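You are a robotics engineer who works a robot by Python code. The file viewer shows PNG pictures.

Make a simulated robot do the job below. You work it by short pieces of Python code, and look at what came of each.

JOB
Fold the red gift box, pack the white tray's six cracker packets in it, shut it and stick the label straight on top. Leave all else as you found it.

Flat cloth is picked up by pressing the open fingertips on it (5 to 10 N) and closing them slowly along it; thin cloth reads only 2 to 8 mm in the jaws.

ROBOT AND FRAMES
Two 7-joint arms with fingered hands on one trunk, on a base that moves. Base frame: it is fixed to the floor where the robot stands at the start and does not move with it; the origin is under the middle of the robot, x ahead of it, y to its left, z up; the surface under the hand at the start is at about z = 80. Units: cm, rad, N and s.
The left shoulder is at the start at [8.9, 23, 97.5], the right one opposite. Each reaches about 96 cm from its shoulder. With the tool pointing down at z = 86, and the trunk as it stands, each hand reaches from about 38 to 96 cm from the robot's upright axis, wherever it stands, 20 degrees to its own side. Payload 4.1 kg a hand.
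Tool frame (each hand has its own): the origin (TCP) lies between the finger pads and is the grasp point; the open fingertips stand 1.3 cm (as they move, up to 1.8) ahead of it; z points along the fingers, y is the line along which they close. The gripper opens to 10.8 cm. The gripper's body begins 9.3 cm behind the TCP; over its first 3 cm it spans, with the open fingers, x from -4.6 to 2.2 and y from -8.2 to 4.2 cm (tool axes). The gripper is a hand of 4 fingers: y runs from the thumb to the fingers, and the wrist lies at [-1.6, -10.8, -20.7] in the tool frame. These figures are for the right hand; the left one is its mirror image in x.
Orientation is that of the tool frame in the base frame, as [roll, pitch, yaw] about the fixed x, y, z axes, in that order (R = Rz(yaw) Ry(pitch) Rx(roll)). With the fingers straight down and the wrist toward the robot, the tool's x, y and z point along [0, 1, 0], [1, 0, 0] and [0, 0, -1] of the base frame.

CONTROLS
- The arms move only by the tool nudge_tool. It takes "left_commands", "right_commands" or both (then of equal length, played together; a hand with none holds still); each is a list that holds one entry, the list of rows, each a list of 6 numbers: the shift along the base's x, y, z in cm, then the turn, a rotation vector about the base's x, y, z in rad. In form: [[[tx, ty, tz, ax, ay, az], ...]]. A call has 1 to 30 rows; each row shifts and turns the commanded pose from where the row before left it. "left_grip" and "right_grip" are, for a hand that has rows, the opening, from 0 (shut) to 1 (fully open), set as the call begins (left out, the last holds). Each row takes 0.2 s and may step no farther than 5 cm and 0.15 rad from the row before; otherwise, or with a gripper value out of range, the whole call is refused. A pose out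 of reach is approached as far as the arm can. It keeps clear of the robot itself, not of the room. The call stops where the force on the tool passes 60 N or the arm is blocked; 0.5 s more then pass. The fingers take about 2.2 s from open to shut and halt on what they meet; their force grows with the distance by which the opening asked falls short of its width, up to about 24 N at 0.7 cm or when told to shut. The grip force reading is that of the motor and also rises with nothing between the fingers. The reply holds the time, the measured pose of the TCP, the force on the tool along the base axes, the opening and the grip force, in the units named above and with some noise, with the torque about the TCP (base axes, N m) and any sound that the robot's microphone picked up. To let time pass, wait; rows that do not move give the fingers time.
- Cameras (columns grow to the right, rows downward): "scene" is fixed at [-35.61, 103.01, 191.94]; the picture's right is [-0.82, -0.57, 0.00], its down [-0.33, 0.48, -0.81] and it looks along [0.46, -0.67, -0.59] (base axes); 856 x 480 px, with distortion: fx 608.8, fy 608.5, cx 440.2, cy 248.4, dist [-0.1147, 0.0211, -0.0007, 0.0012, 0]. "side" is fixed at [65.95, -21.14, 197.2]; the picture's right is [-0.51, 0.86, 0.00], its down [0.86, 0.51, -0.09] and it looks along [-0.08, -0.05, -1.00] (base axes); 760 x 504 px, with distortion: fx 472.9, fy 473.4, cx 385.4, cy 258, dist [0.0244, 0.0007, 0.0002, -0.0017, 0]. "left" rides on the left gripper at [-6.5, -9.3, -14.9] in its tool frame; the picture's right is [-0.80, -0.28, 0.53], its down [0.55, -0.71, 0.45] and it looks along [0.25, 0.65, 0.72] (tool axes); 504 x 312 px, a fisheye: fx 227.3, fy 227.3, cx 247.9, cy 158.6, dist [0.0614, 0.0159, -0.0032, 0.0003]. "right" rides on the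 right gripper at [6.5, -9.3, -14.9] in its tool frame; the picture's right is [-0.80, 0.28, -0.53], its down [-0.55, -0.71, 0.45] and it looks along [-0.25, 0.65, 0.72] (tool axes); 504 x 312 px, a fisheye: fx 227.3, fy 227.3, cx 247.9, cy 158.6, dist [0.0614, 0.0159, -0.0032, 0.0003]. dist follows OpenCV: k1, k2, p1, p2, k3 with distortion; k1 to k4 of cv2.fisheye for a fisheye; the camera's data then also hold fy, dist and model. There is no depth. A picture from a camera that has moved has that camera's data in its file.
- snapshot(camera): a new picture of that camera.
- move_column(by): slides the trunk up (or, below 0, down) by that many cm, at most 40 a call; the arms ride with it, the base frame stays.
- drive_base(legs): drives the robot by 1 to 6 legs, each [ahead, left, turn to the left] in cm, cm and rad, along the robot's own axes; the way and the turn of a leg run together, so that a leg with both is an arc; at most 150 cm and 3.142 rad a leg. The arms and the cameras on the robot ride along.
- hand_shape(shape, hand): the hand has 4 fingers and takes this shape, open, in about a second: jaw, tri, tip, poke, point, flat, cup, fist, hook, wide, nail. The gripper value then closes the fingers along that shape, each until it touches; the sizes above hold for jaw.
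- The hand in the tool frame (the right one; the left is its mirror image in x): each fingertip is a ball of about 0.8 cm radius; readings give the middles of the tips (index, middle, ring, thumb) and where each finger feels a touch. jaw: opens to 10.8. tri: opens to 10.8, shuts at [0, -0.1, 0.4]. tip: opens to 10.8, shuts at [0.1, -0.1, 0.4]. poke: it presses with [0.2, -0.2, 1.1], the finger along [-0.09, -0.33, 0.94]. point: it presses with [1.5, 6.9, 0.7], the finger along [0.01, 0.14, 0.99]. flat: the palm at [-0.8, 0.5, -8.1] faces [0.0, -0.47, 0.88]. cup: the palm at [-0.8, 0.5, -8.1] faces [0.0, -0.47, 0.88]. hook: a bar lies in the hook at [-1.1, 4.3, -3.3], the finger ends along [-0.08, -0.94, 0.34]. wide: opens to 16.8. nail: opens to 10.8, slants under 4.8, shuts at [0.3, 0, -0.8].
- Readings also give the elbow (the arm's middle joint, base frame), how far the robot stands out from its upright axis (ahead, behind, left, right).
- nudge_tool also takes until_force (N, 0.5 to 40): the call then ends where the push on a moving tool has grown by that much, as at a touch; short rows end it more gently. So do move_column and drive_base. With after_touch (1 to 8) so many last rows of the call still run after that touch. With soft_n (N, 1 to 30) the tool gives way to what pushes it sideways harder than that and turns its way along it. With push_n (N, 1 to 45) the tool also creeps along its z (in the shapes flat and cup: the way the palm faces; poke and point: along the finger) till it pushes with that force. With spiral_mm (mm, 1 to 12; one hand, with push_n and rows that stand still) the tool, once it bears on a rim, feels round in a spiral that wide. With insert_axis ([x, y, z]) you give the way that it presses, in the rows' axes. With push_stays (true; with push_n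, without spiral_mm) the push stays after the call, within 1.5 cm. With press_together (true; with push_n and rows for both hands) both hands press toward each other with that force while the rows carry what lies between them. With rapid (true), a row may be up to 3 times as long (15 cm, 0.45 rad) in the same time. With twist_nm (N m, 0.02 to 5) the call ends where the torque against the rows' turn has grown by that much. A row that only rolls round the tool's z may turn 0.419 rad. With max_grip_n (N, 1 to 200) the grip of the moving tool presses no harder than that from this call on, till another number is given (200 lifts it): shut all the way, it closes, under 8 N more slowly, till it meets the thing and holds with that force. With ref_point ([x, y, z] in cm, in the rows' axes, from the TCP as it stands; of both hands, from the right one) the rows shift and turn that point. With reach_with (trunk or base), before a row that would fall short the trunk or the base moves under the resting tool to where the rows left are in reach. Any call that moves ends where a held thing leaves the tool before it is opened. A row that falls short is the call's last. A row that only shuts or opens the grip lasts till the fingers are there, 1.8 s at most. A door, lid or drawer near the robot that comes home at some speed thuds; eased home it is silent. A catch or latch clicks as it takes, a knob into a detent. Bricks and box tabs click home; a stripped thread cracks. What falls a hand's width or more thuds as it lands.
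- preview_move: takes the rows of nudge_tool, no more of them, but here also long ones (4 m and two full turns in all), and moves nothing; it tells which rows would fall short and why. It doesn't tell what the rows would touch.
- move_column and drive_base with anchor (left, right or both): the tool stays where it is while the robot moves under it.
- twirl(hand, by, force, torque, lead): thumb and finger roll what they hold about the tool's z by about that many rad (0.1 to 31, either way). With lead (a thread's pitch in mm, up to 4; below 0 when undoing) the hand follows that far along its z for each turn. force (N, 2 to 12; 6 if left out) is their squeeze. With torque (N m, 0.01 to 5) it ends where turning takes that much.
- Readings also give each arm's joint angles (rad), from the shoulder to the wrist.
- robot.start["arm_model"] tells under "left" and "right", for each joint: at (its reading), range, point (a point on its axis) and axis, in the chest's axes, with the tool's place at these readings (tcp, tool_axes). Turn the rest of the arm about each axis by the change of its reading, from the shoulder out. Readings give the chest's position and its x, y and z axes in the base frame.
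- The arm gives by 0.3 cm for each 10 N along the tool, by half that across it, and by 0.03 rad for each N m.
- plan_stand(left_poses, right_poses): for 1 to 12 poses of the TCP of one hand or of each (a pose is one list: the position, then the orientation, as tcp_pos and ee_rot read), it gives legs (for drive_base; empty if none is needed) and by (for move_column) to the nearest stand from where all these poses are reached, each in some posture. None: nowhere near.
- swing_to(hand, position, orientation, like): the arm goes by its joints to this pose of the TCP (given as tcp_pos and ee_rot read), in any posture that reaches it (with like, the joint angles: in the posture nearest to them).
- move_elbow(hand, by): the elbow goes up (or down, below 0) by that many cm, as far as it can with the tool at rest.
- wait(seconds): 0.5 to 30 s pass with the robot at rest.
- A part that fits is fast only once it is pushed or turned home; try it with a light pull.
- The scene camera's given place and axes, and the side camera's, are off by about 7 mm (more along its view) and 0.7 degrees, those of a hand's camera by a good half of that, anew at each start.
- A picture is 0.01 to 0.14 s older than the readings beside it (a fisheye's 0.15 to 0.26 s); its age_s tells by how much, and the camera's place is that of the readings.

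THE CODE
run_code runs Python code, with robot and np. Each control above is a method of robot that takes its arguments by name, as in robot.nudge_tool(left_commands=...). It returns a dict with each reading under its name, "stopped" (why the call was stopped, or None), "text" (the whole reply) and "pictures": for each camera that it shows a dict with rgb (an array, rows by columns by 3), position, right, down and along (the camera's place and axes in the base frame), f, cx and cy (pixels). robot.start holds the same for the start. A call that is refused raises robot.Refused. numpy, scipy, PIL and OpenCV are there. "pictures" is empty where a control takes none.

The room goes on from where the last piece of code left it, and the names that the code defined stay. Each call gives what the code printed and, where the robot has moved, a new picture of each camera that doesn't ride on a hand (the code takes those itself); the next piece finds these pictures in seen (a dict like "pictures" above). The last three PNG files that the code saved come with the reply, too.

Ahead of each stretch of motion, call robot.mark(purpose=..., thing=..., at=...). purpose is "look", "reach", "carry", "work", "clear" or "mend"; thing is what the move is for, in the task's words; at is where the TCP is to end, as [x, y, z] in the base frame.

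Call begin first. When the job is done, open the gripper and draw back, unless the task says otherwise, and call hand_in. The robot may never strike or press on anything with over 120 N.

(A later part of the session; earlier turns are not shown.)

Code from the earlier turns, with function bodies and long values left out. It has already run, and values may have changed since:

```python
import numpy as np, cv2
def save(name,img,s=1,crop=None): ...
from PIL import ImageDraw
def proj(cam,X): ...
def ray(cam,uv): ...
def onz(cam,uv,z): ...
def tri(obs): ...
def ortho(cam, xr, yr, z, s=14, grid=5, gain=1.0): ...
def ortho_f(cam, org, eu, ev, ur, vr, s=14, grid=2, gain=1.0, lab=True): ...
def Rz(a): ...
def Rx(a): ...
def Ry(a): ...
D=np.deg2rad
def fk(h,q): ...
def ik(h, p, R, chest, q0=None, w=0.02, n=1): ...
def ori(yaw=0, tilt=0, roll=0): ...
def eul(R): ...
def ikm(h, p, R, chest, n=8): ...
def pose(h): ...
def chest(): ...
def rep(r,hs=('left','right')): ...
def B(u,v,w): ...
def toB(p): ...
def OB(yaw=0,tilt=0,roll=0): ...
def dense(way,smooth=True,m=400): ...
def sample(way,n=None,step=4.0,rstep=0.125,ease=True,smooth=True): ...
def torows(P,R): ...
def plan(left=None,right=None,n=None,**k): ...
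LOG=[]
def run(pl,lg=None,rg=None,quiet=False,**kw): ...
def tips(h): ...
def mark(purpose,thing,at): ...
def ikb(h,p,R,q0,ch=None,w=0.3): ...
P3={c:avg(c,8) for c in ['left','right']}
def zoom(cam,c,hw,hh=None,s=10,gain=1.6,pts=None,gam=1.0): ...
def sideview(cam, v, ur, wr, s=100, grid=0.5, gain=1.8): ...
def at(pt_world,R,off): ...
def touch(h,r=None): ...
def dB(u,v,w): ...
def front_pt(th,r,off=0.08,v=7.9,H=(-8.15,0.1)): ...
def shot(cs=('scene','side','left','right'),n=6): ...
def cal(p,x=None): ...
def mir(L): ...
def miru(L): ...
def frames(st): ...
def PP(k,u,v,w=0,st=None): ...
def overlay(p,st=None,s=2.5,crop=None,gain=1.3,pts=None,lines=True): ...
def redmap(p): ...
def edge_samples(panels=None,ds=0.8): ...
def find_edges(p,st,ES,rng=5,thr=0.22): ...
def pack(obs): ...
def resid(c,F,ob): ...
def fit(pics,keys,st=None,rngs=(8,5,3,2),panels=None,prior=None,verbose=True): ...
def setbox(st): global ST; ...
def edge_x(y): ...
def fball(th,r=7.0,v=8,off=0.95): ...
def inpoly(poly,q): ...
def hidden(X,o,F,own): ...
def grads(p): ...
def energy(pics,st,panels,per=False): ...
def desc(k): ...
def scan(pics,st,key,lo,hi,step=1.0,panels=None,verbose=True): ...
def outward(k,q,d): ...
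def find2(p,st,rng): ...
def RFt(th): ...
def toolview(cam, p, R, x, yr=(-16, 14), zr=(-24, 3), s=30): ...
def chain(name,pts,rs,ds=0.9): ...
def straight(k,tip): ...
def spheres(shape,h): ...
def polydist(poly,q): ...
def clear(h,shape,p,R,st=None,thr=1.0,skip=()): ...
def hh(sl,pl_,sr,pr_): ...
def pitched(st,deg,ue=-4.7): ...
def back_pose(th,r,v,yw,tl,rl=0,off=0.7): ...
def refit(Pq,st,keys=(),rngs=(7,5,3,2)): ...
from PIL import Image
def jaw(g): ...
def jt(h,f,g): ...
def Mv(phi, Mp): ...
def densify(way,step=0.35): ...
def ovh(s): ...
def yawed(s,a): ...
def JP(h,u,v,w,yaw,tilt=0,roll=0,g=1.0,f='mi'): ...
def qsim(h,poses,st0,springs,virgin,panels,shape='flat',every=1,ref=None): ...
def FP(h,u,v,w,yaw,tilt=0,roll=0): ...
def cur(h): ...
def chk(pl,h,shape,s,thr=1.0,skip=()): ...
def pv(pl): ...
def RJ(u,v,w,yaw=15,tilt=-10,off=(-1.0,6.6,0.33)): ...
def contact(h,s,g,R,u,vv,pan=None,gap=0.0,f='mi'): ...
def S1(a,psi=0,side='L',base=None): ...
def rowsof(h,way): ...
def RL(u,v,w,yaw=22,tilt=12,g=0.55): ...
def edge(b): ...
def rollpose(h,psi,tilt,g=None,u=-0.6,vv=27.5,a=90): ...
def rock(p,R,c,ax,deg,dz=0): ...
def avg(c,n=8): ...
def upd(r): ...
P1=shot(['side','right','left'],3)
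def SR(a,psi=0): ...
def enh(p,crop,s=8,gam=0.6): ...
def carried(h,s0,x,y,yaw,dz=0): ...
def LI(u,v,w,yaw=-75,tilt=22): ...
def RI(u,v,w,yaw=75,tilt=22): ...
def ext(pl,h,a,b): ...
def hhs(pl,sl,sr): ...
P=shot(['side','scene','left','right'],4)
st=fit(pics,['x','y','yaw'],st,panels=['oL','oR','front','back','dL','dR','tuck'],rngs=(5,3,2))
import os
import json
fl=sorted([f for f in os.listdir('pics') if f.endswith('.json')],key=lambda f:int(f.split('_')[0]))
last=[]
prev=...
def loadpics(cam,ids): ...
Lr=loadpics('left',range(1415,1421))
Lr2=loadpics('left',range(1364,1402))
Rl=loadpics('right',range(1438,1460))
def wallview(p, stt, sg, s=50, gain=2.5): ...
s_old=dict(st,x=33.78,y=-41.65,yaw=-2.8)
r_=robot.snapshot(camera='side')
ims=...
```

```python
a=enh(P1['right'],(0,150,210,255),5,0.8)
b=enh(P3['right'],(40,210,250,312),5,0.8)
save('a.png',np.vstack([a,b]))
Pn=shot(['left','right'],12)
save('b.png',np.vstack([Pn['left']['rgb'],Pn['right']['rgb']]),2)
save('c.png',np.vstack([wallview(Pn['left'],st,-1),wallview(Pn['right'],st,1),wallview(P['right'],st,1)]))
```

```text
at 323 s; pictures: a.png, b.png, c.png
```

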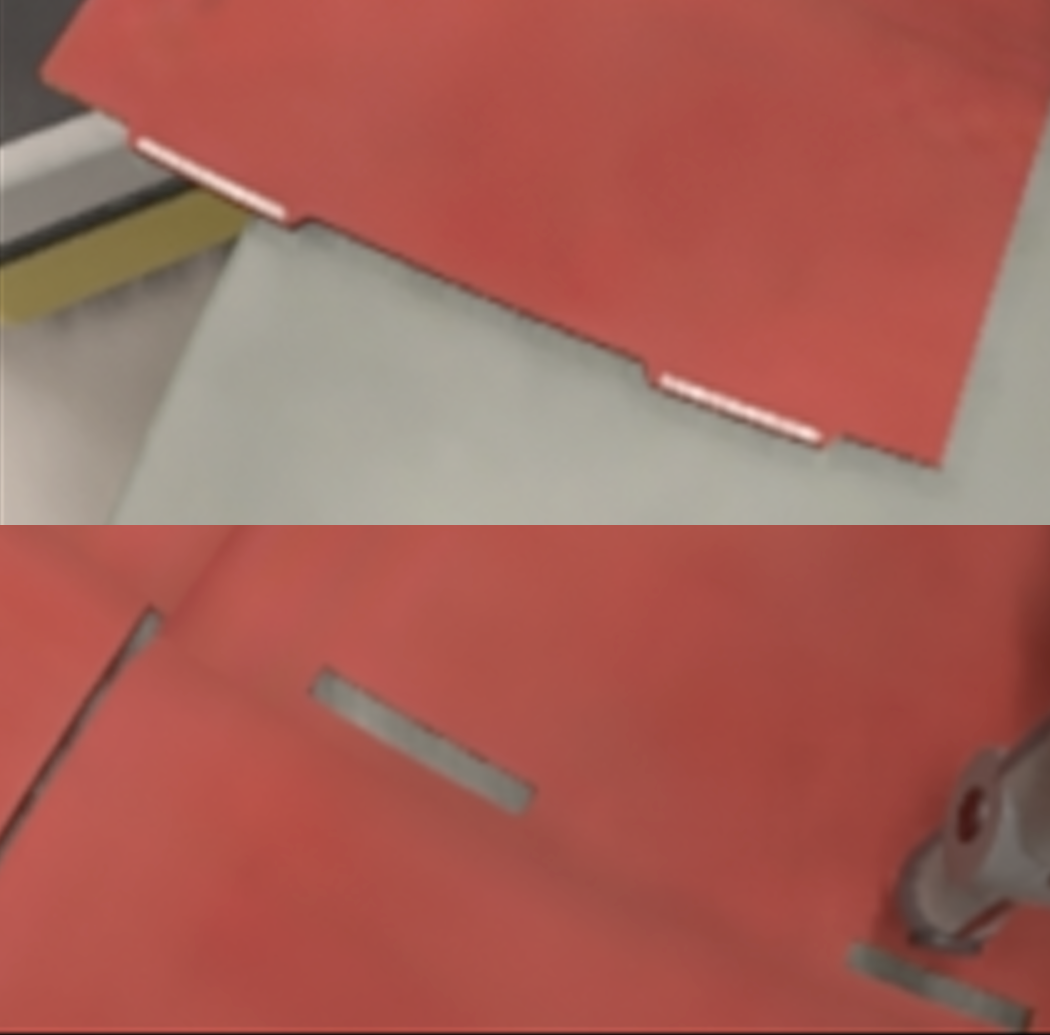

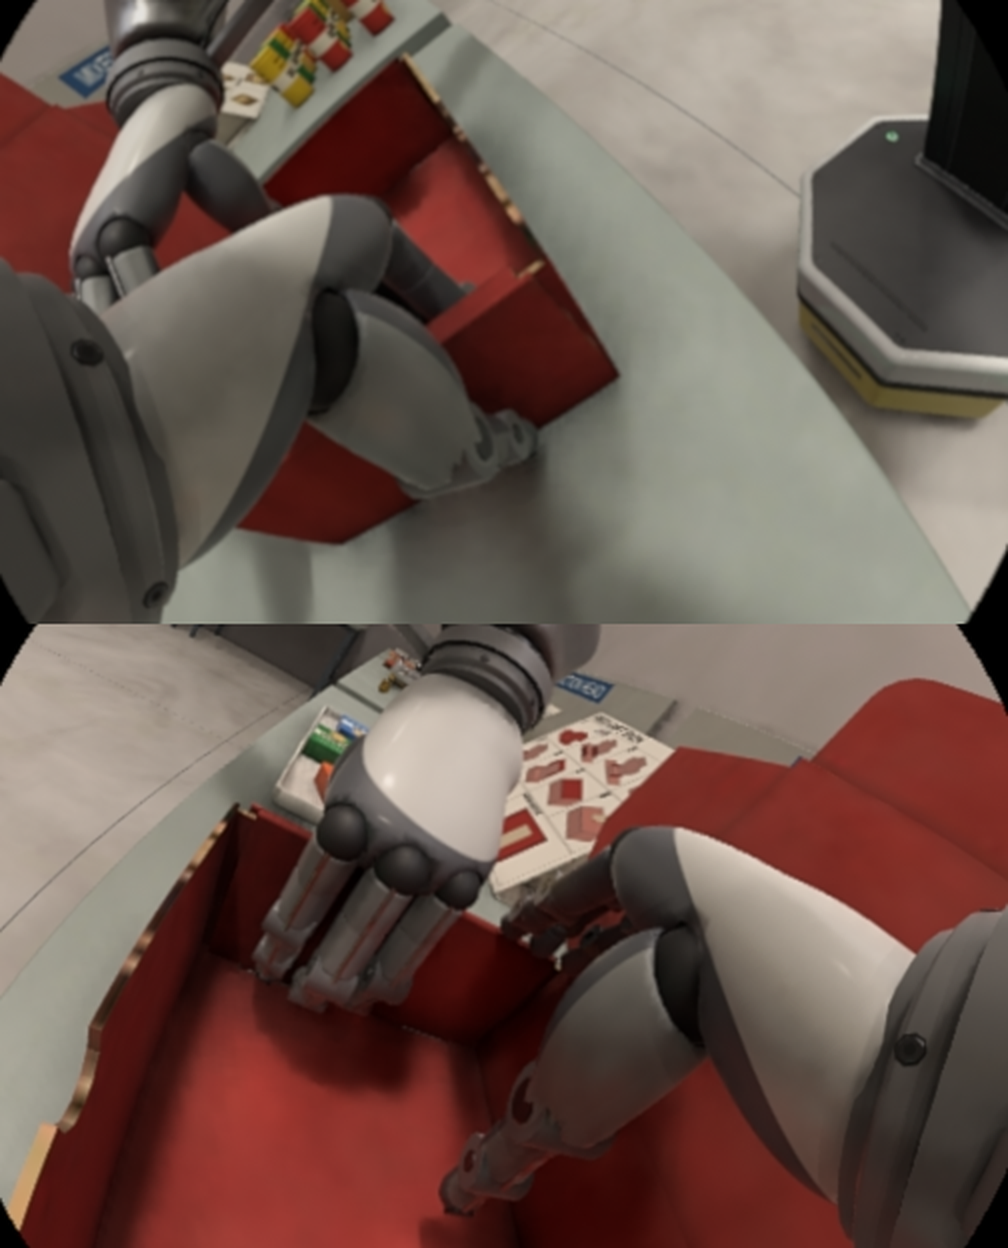

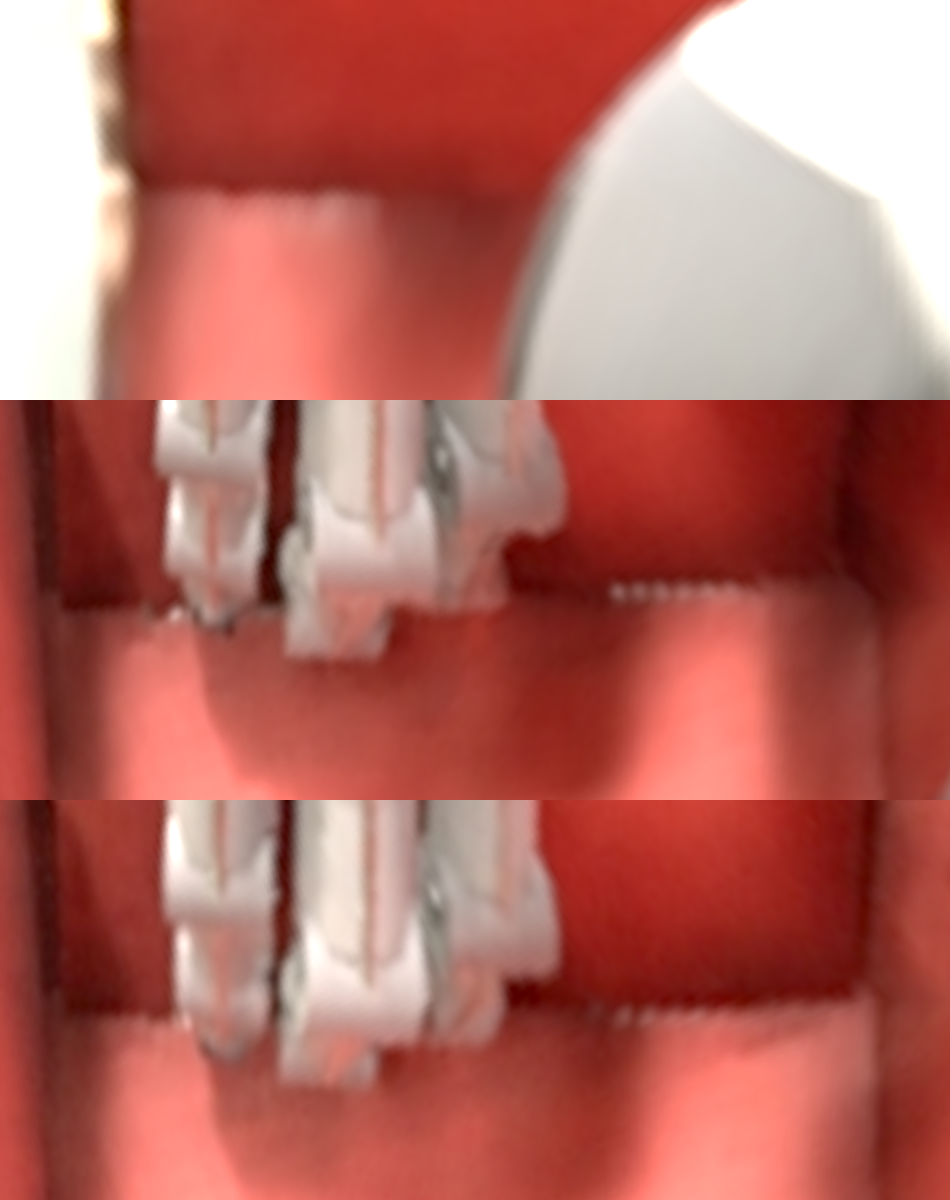

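```python
fl=sorted([f for f in os.listdir('pics') if f.endswith('.json')],key=lambda f:int(f.split('_')[0]))
groups=[]
for f in fl:
    n=int(f.split('_')[0])
    if n<950 or not('left' in f or 'right' in f): continue
    j=json.load(open('pics/'+f)); cam=f.split('_')[1][:-5]; p=np.array(j['position'])
    g=[g for g in groups if g[0]==cam]
    if g and np.linalg.norm(g[-1][1]-p)<0.25 and n-g[-1][2][-1]<6: g[-1][2].append(n)
    else: groups.append([cam,p,[n]])
ims=[]
for g in groups:
    print(g[0],np.round(g[1],1),g[2][0],len(g[2]))
def loadg(g):
    L=['%03d_%s'%(n,g[0]) for n in g[2]]; js=[json.load(open('pics/'+f+'.json')) for f in L]
    p=dict(js[-1]); p['rgb']=np.mean([np.asarray(Image.open('pics/'+f+'.png').convert('RGB'),float) for f in L],0).astype(np.float32); p['name']=g[0]
    for k in ['position','right','down','along']: p[k]=np.mean([j[k] for j in js],0)
    return p
G=[loadg(g) for g in groups]
def lab(p,t):
    im=Image.fromarray(np.clip(p['rgb'],0,255).astype(np.uint8)); ImageDraw.Draw(im).text((5,5),t,fill=(0,255,255)); return np.array(im)
ims=[lab(p,'%d %s %d'%(i,g[0],g[2][0])) for i,(p,g) in enumerate(zip(G,groups))]
while len(ims)%12: ims.append(np.zeros_like(ims[0]))
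for k,nm in zip(range(0,min(len(ims),36),12),'abc'):
    save(nm+'.png',np.vstack([np.hstack(ims[k+i:k+i+3]) for i in range(0,12,3)]))
```

```text
right [ 13.8 -41.8 121. ] 950 1
left [ 15.2 -20.   97.9] 962 4
right [ 13.8 -41.8 121. ] 966 4
left [ 15.3 -20.   98. ] 972 4
right [ 13.8 -41.8 121. ] 976 4
left [ 15.3 -20.   98. ] 997 8
right [ 13.8 -41.8 121. ] 1005 8
left [ 15.2 -20.   97.8] 1016 6
right [ 13.8 -41.8 121. ] 1022 6
left [ 15.1 -22.7  99.2] 1030 6
right [ 13.7 -41.7 120.9] 1036 6
left [ 15.1 -22.7  99.2] 1052 4
right [ 13.7 -41.7 120.9] 1056 4
left [ 16.6 -20.2  98.4] 1071 4
right [ 15.8 -49.6 128. ] 1075 4
right [ 24.2 -75.7  98.7] 1087 3
left [ 17.7 -23.4  98.5] 1090 3
left [ 17.6 -23.2  98.3] 1101 3
right [ 13.3 -61.7  96.6] 1104 3
left [ 17.6 -23.5  98.3] 1117 3
right [  9.3 -63.5  98.6] 1120 3
left [ 17.6 -23.5  98.2] 1133 3
right [  0.2 -93.5  77. ] 1136 3
left [ 17.6 -23.4  98.2] 1148 3
right [ 13.1 -78.2  94.2] 1151 3
left [ 17.6 -23.5  98.2] 1162 3
right [ 14.  -69.2  97.9] 1165 3
left [ 17.6 -23.4  98.3] 1172 3
right [ 14.5 -64.1  98.3] 1175 3
left [ 17.5 -23.3  98.3] 1180 6
right [ 14.4 -61.6  99.4] 1186 6
left [ 17.5 -23.3  98.3] 1193 10
right [ 14.4 -61.6  99.4] 1203 10
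left [ 18.2 -18.2 106.9] 1242 4
right [ 15.5 -65.8 105.7] 1246 4
left [ 18.4 -18.   99.6] 1273 10
right [ 15.2 -64.2 106. ] 1283 10
left [ 18.5 -18.   99.5] 1304 4
right [ 15.2 -63.5 107.4] 1308 4
left [ 33.2 -16.2  99.5] 1344 4
right [ 24.7 -65.2 108.6] 1348 4
left [ 27.1 -36.   96.7] 1364 8
right [ 22.2 -63.2  97.2] 1372 8
left [ 27.1 -36.   96.7] 1389 4
right [ 22.2 -63.2  97.2] 1393 4
left [ 27.1 -36.   96.7] 1401 1
right [ 22.2 -63.2  97.2] 1402 1
left [ 27.1 -36.   96.7] 1415 6
right [ 22.2 -63.2  97.2] 1421 6
left [ 24.1 -18.8  96.8] 1434 4
right [ 27.1 -47.4 100.1] 1438 4
left [ 24.1 -18.8  96.8] 1451 4
right [ 27.1 -47.4 100.1] 1455 4
left [ 24.4 -19.   96.8] 1469 4
right [ 27.1 -47.5 100.1] 1473 4
left [ 24.3 -19.   96.8] 1480 12
right [ 27.1 -45.8  96.9] 1492 12
at 323 s; pictures: a.png, b.png, c.png
```

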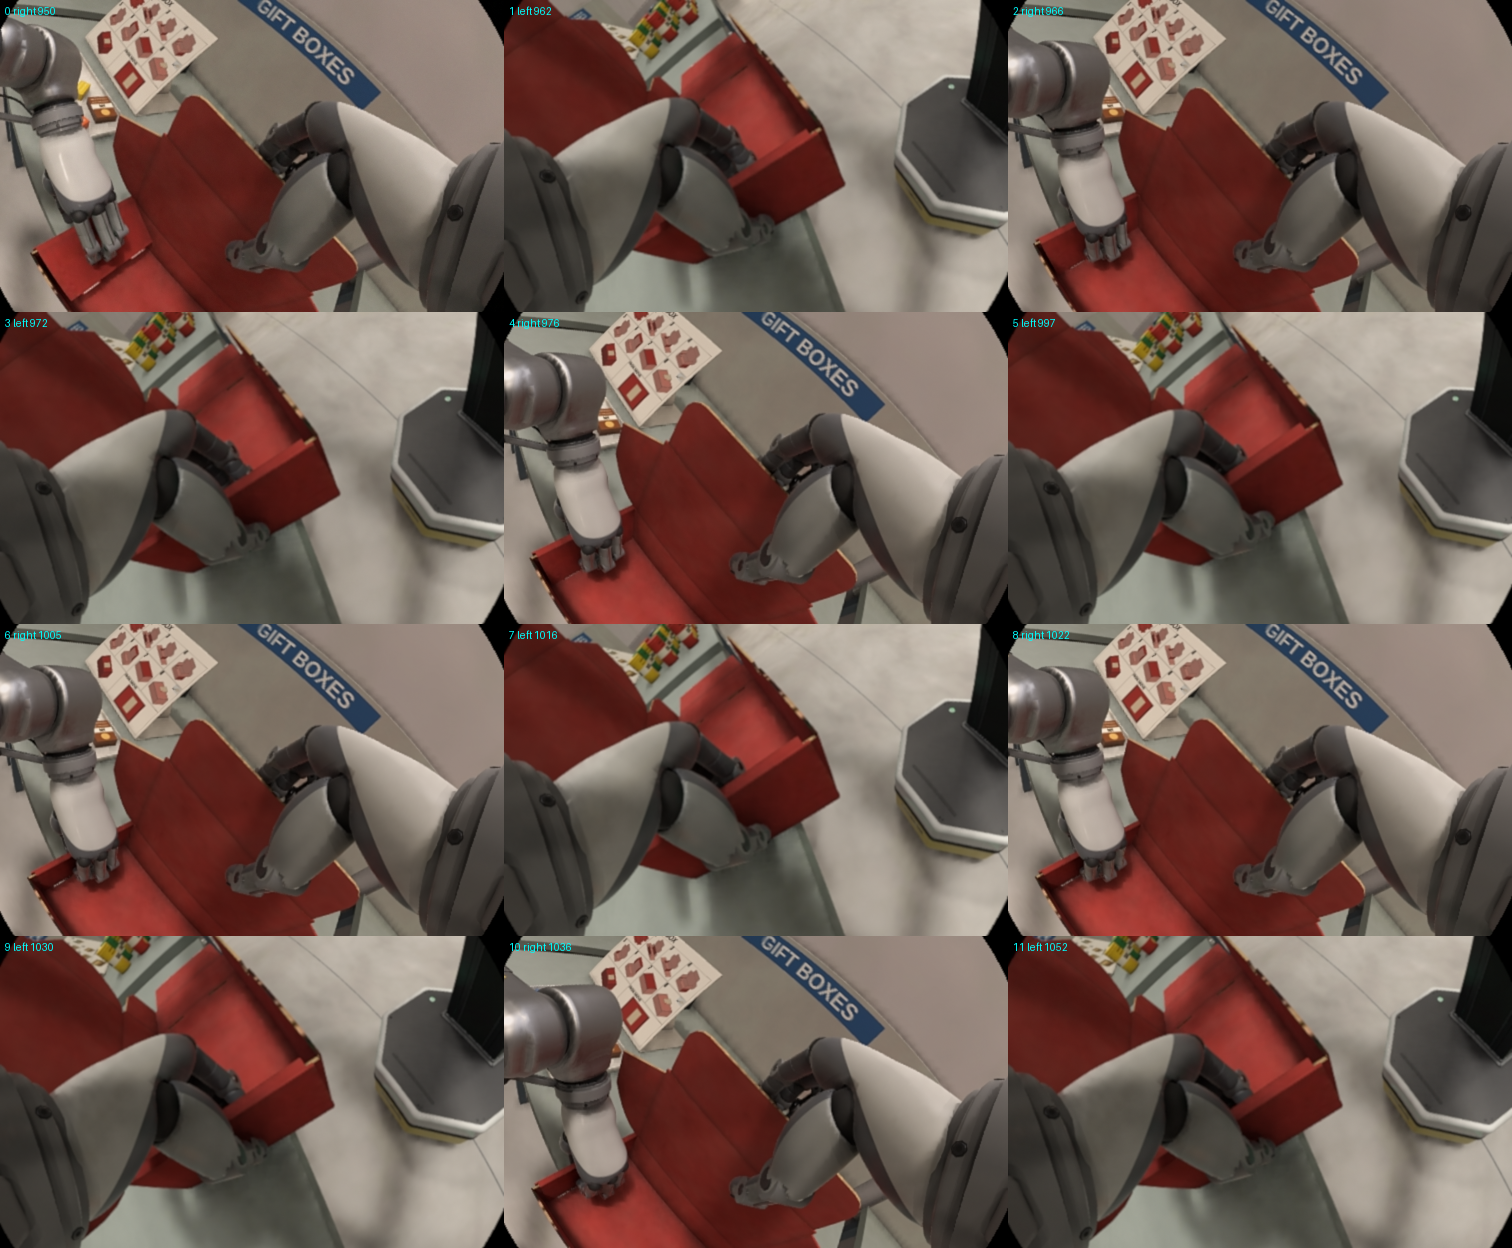

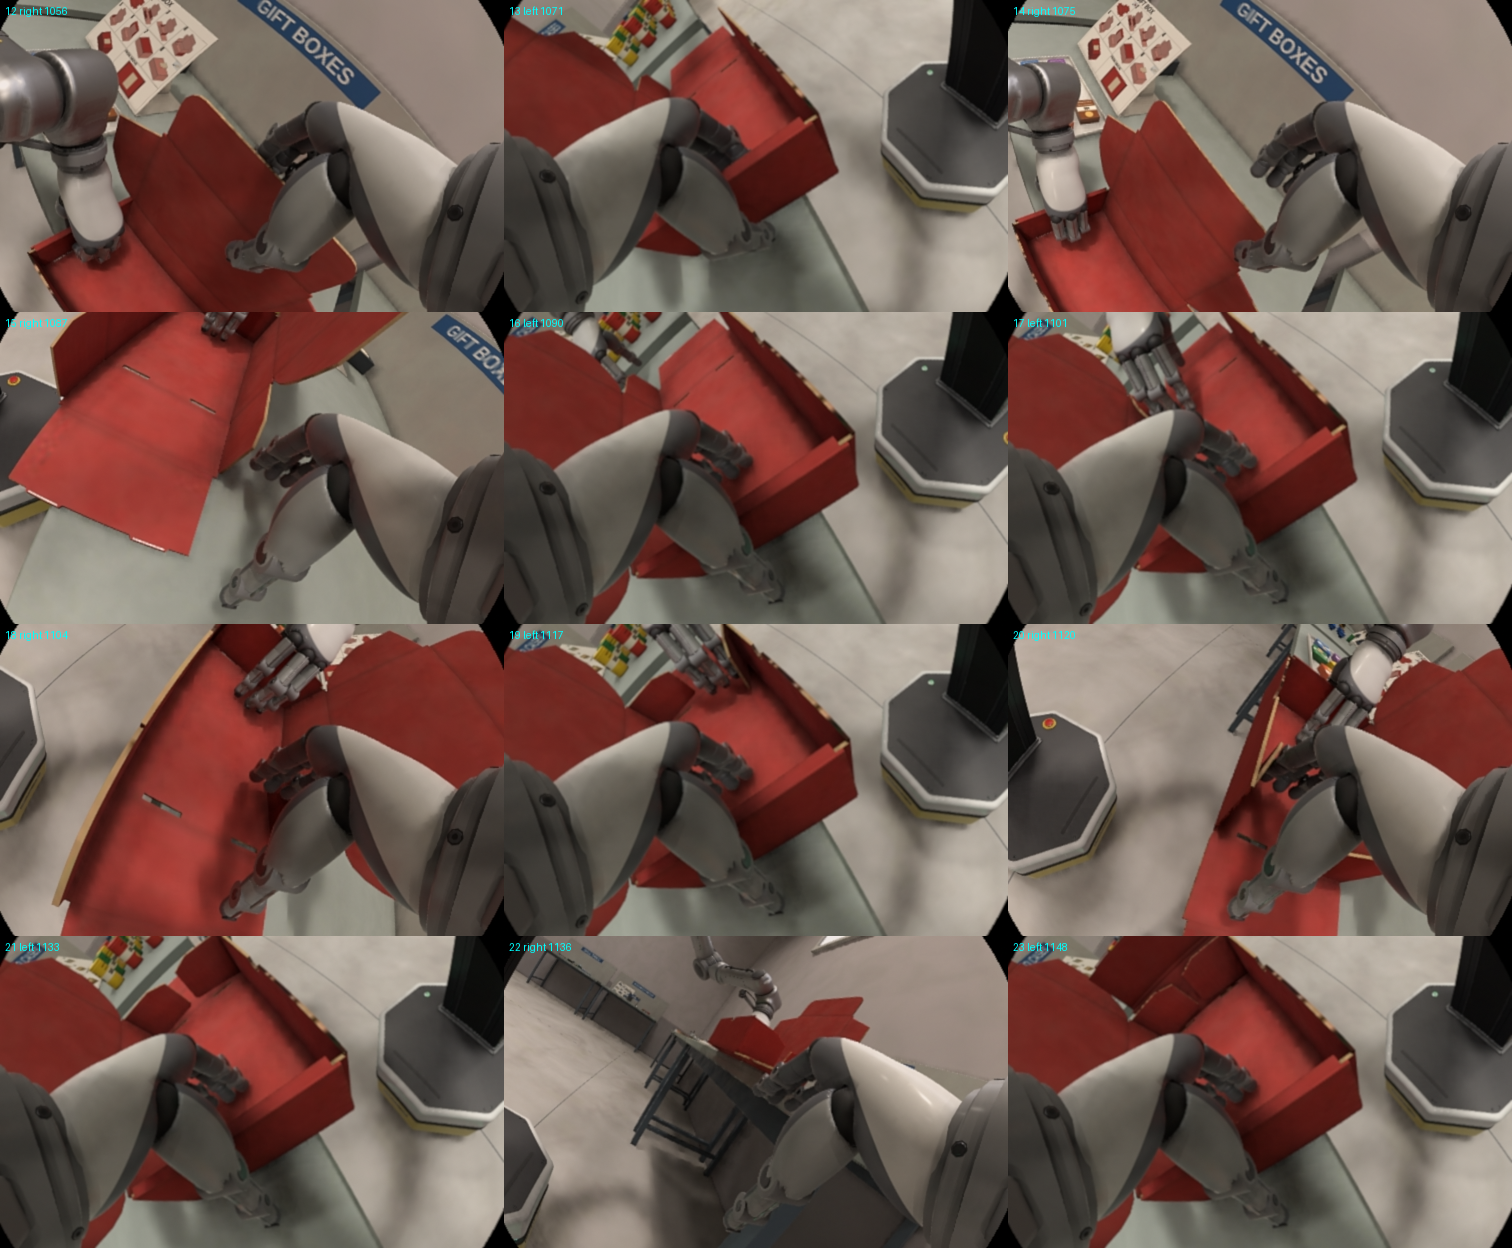

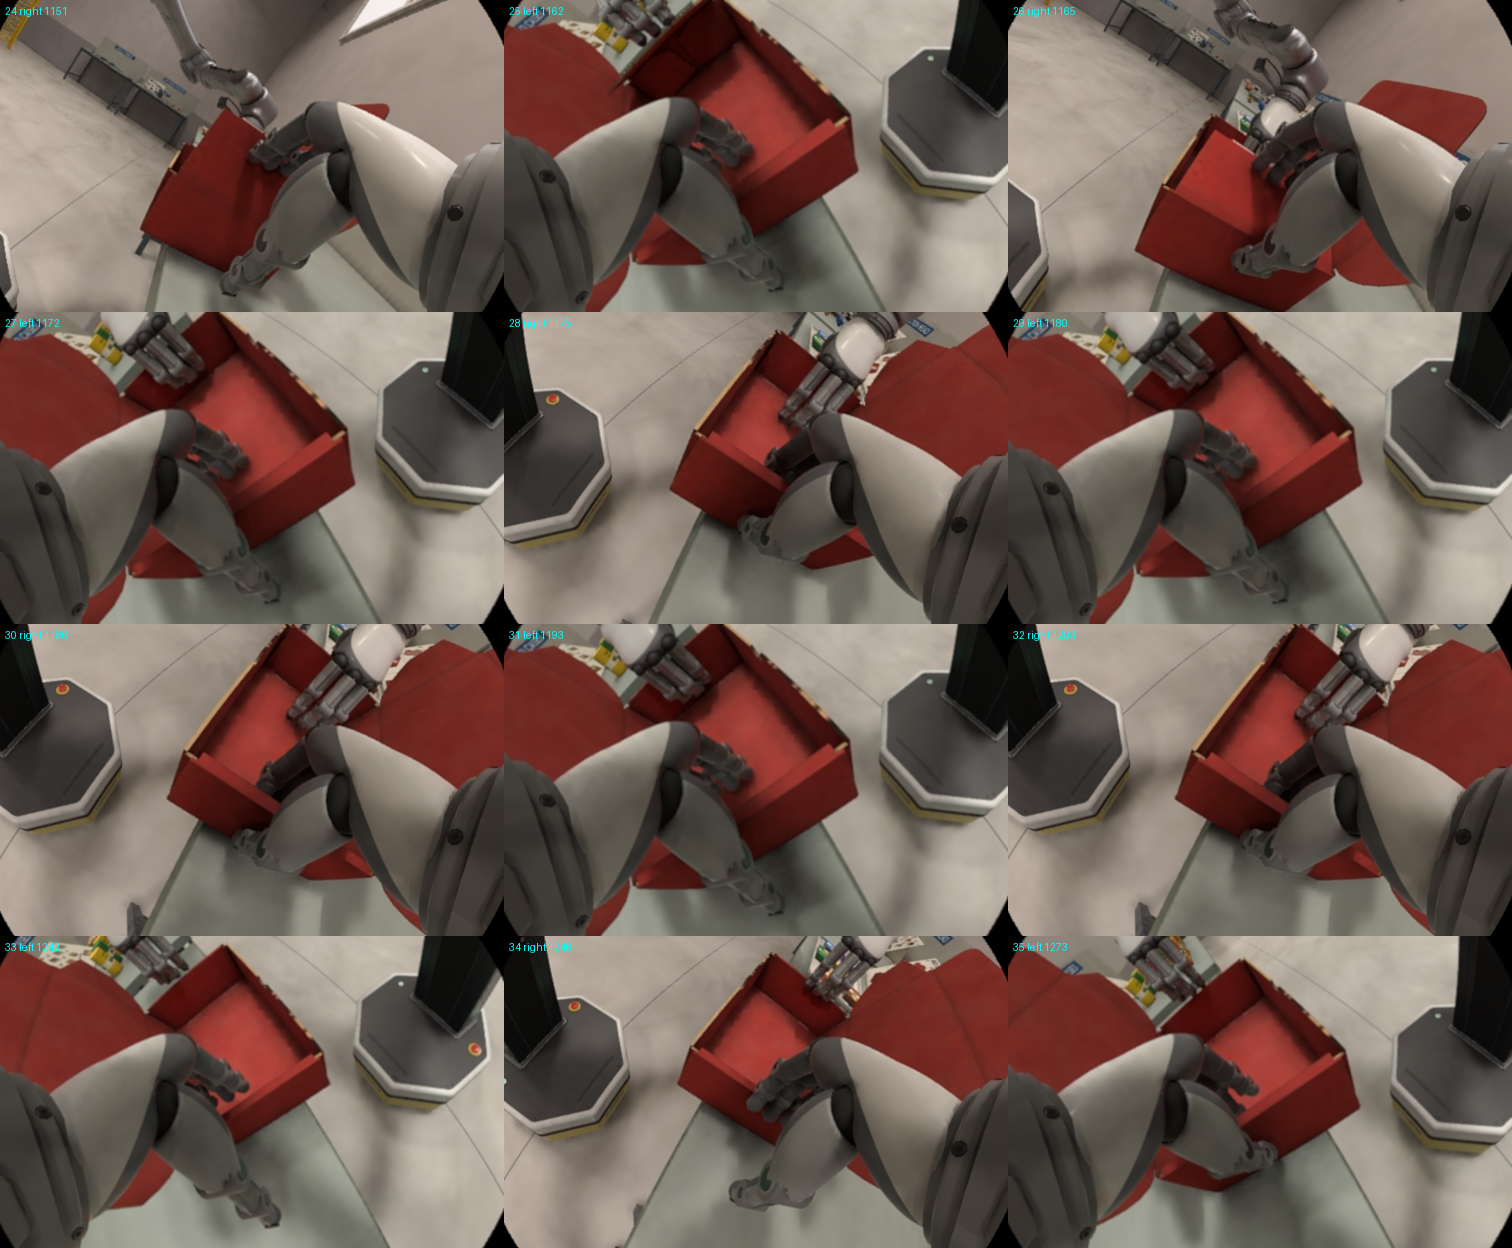

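```python
def zz(i,c,w=70,h=50,s=7,gam=0.6):
    im=enh(G[i],(c[0]-w//2,c[1]-h//2,c[0]+w//2,c[1]+h//2),s,gam); im=Image.fromarray(im); ImageDraw.Draw(im).text((5,5),'%d %s %d'%(i,groups[i][0],groups[i][2][0]),fill=(0,255,255)); return np.array(im)
A=[zz(6,(70,255)),zz(8,(70,255)),zz(10,(70,255)),zz(12,(70,255)),zz(14,(50,235)),zz(28,(280,75)),zz(30,(280,55)),zz(32,(280,55)),zz(34,(270,65))]
save('a.png',np.vstack([np.hstack(A[i:i+3]) for i in range(0,9,3)]))
A=[zz(27,(210,65)),zz(29,(210,65)),zz(31,(210,65)),zz(33,(205,65)),zz(35,(215,80)),zz(37,(215,80)),zz(39,(215,80)),zz(49,(210,85)),zz(55,(210,85))]
save('b.png',np.vstack([np.hstack(A[i:i+3]) for i in range(0,9,3)]))
save('c.png',np.vstack([np.hstack(ims[36+i:36+i+3]) for i in range(0,12,3)]))
```

```text
at 323 s; pictures: a.png, b.png, c.png
```

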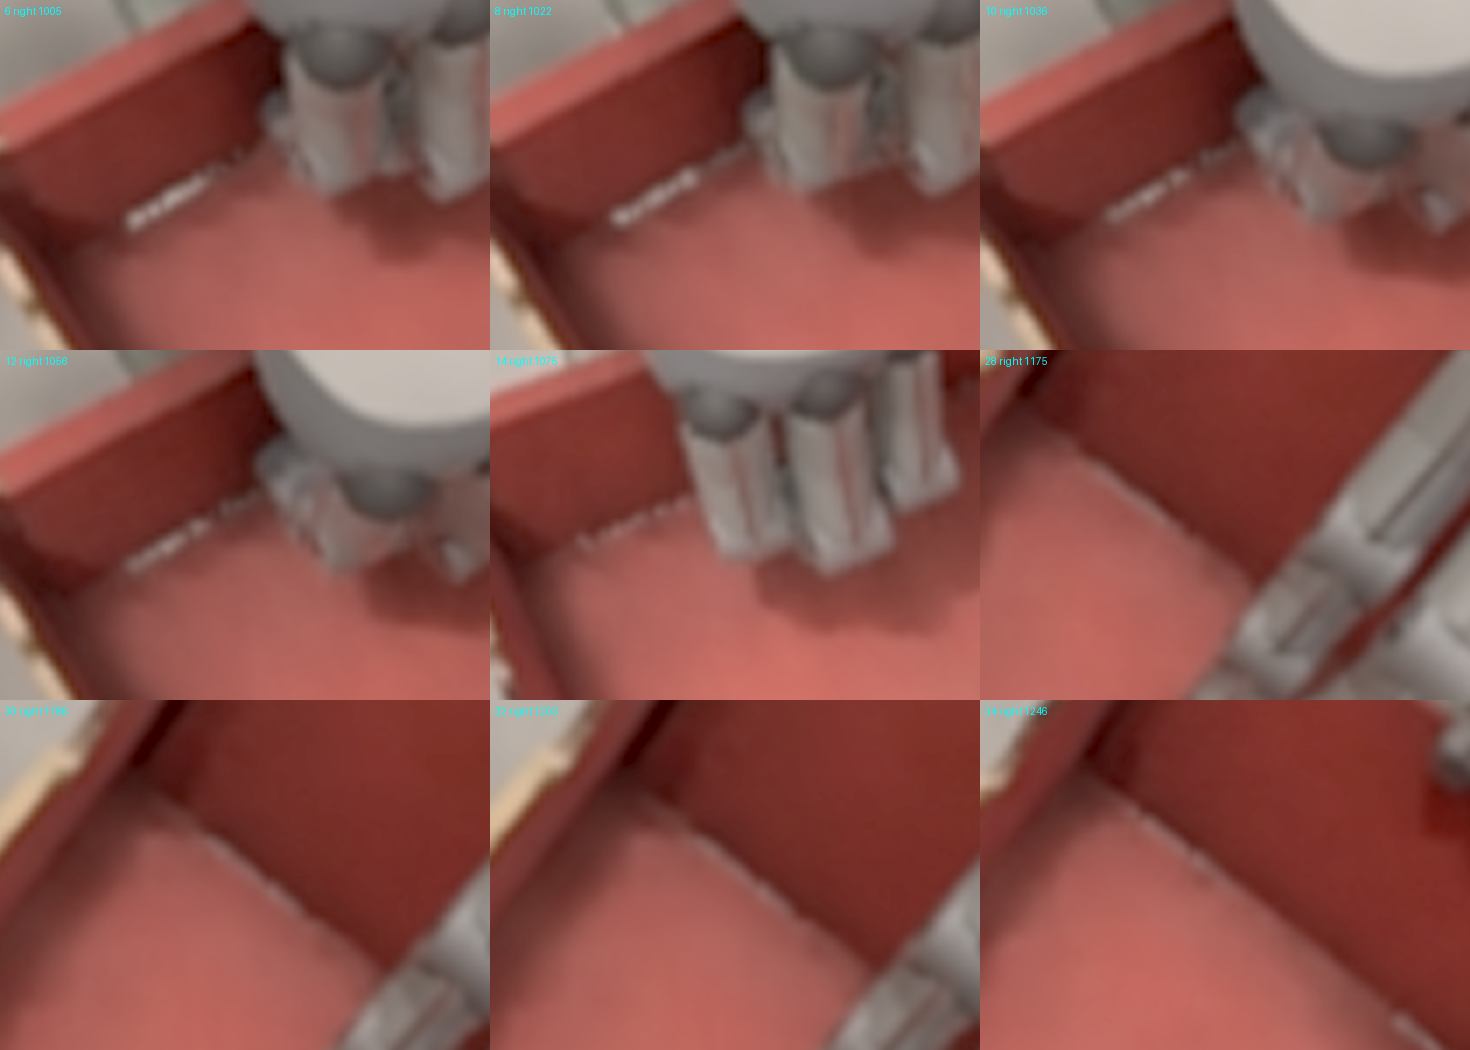

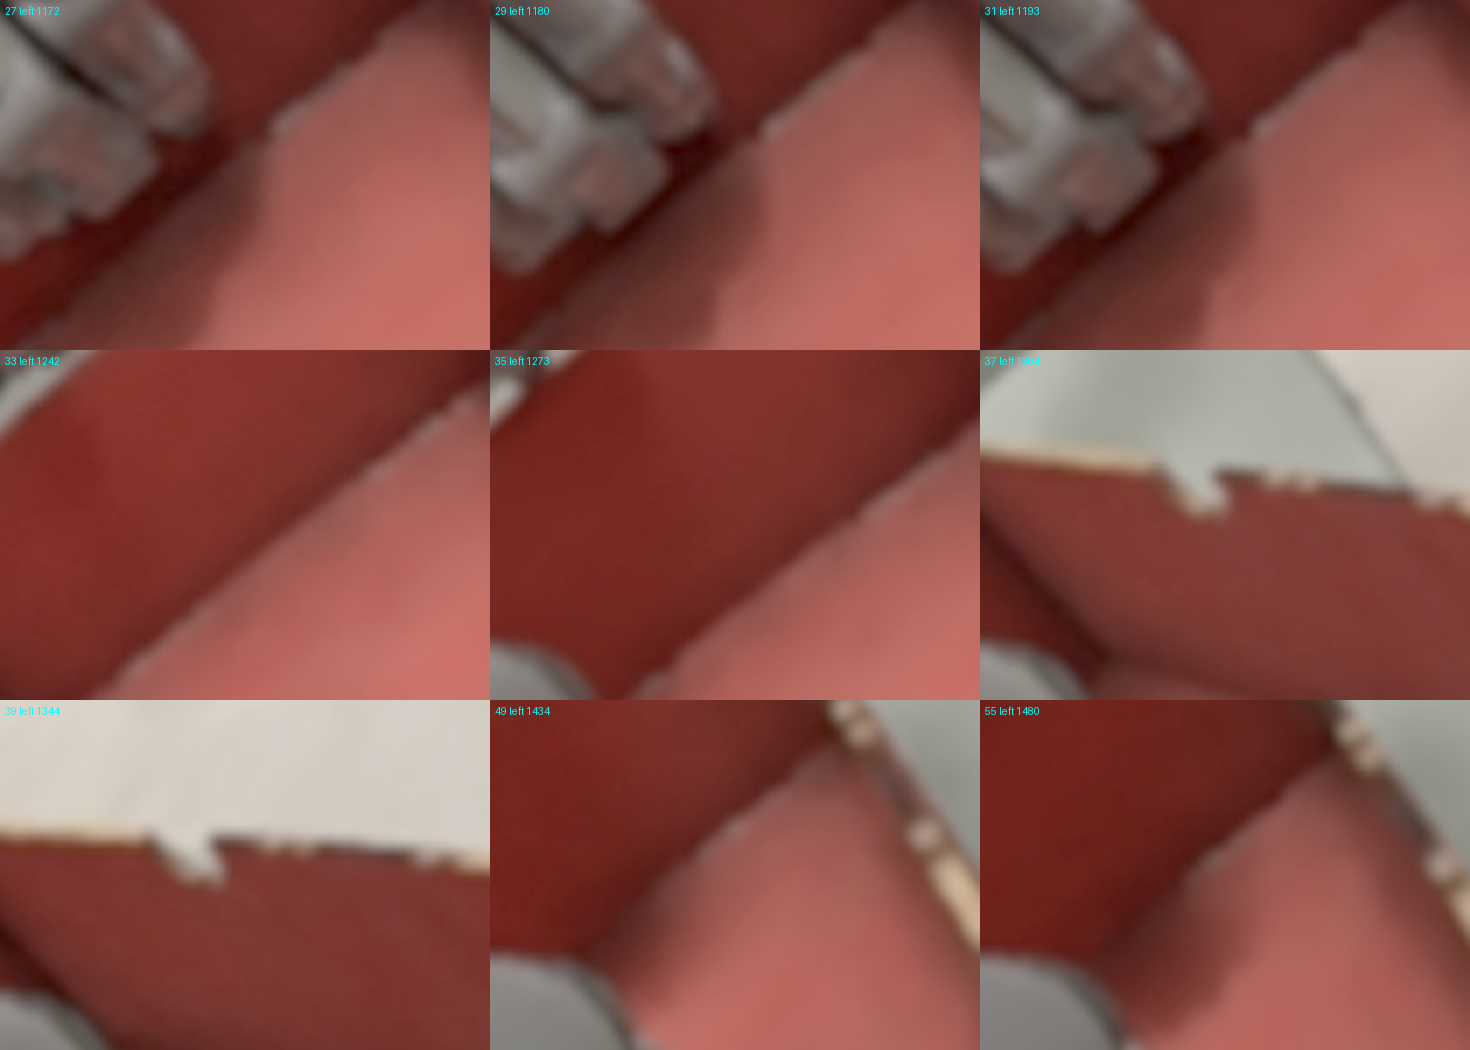

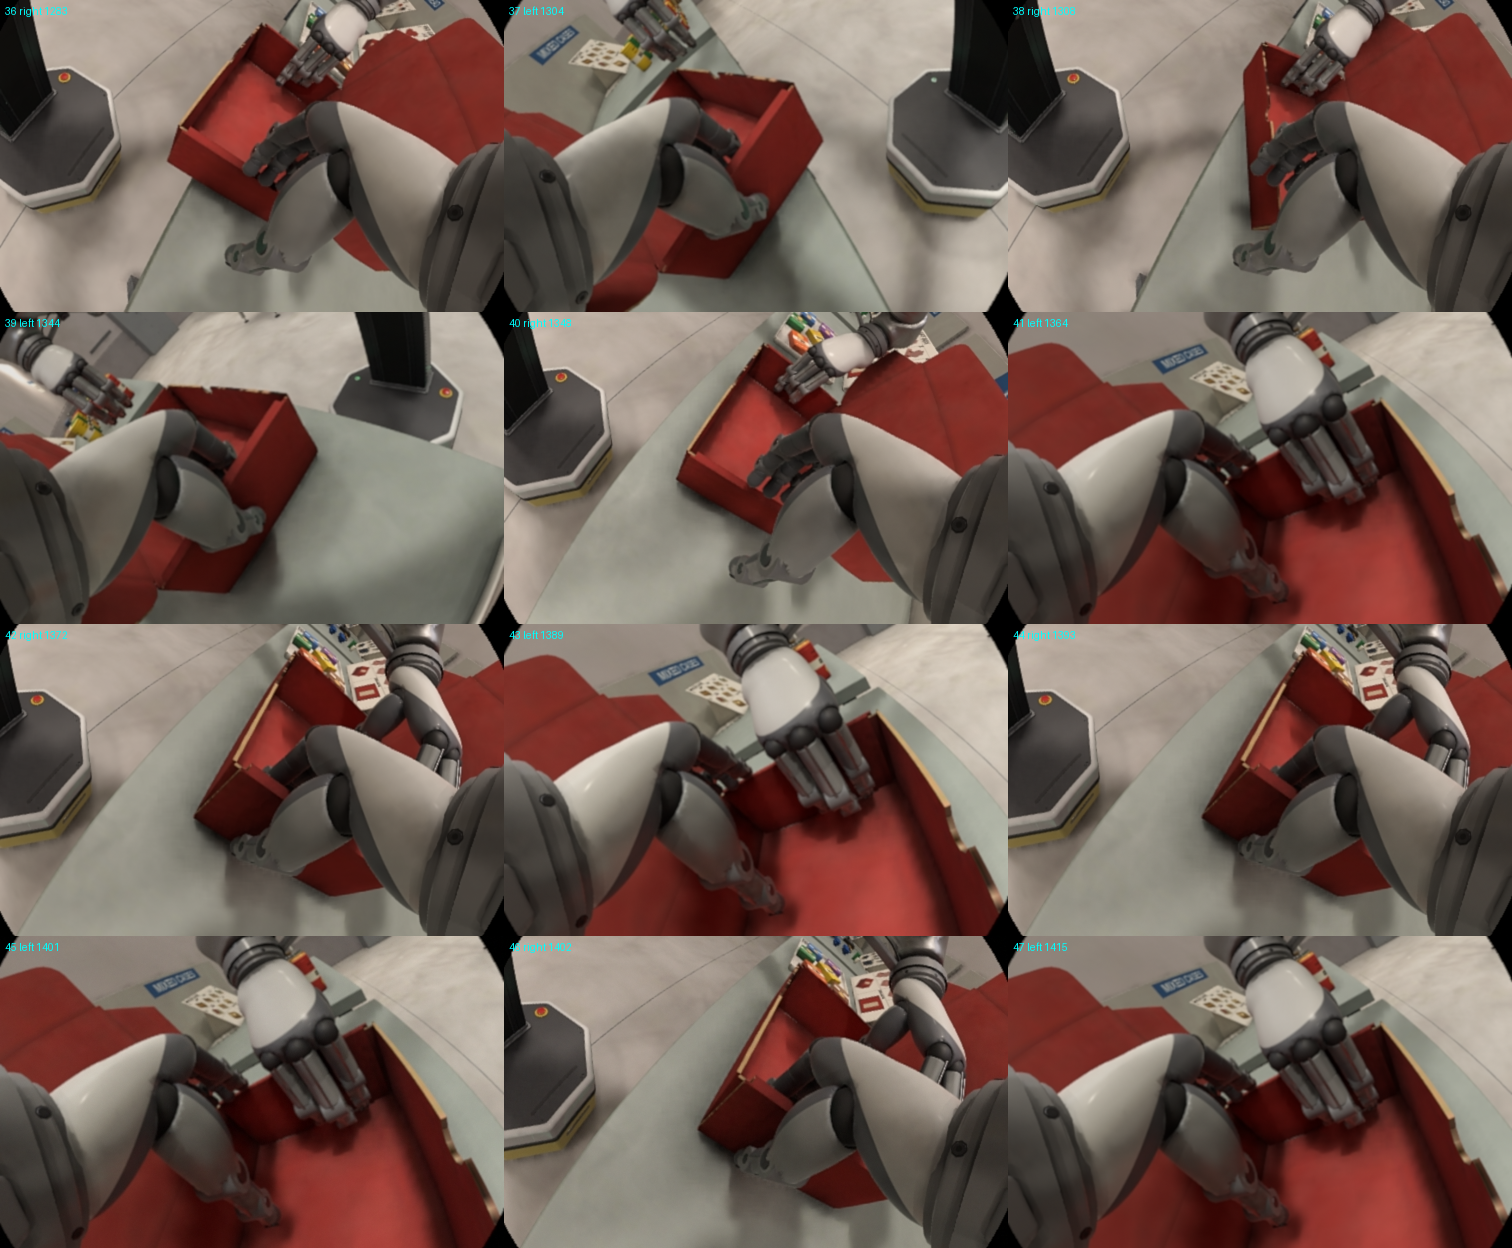

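```python
def whit(i,c,w=90,h=70,s=5):
    a=np.clip(G[i]['rgb'],0,255)/255.; lin=a**2.2
    x0,y0=c[0]-w//2,max(c[1]-h//2,0); cr=lin[y0:y0+h,x0:x0+w]
    red=(cr[...,0]>4*cr[...,1])
    k=np.median(cr[...,1][red]/cr[...,0][red])
    E=(cr[...,1]-k*cr[...,0]); fl_=np.percentile(cr[...,0][red],90)
    im=np.clip(E/fl_*1500+40,0,255).astype(np.uint8)
    im=Image.fromarray(im).resize((w*s,h*s),Image.NEAREST).convert('RGB'); ImageDraw.Draw(im).text((5,5),'%d %s %d k%.3f fl%.2f'%(i,groups[i][0],groups[i][2][0],k,fl_),fill=(0,255,255)); return np.array(im)
A=[whit(32,(285,60)),whit(34,(290,75)),whit(36,(285,75)),whit(40,(290,80)),whit(42,(300,90)),whit(44,(300,90)),whit(31,(205,65)),whit(33,(200,72)),whit(35,(205,85)),whit(49,(215,85)),whit(55,(215,85)),whit(47,(290,195))]
save('a.png',np.vstack([np.hstack(A[i:i+3]) for i in range(0,12,3)]))
```

```text
at 323 s; pictures: a.png
```

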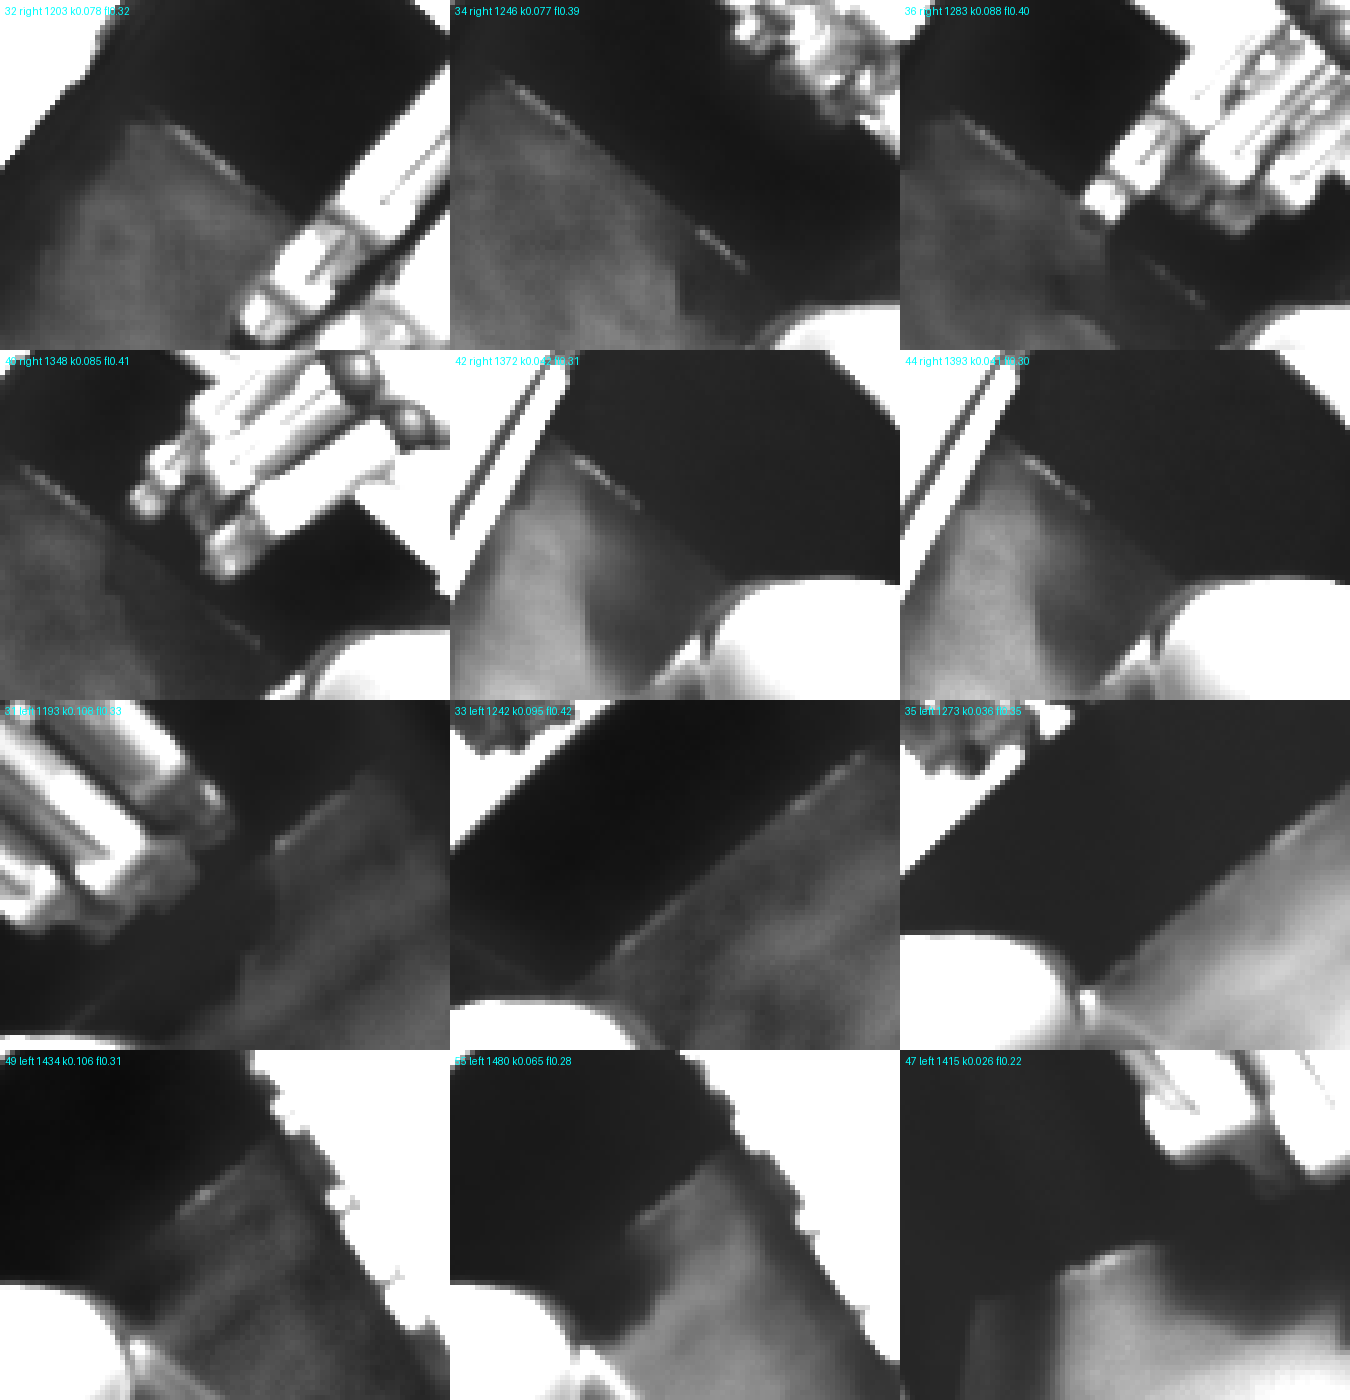

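```python
Pt=shot(['side','scene'],12)
a=ortho(cal(Pt['side']),(21,49),(-13,30),82.6,s=26,gain=0.95)
b=ortho(cal(Pt['scene']),(21,49),(-13,30),82.6,s=26,gain=1.1)
save('a.png',a); save('b.png',b)
```

```text
at 323 s; pictures: a.png, b.png
```

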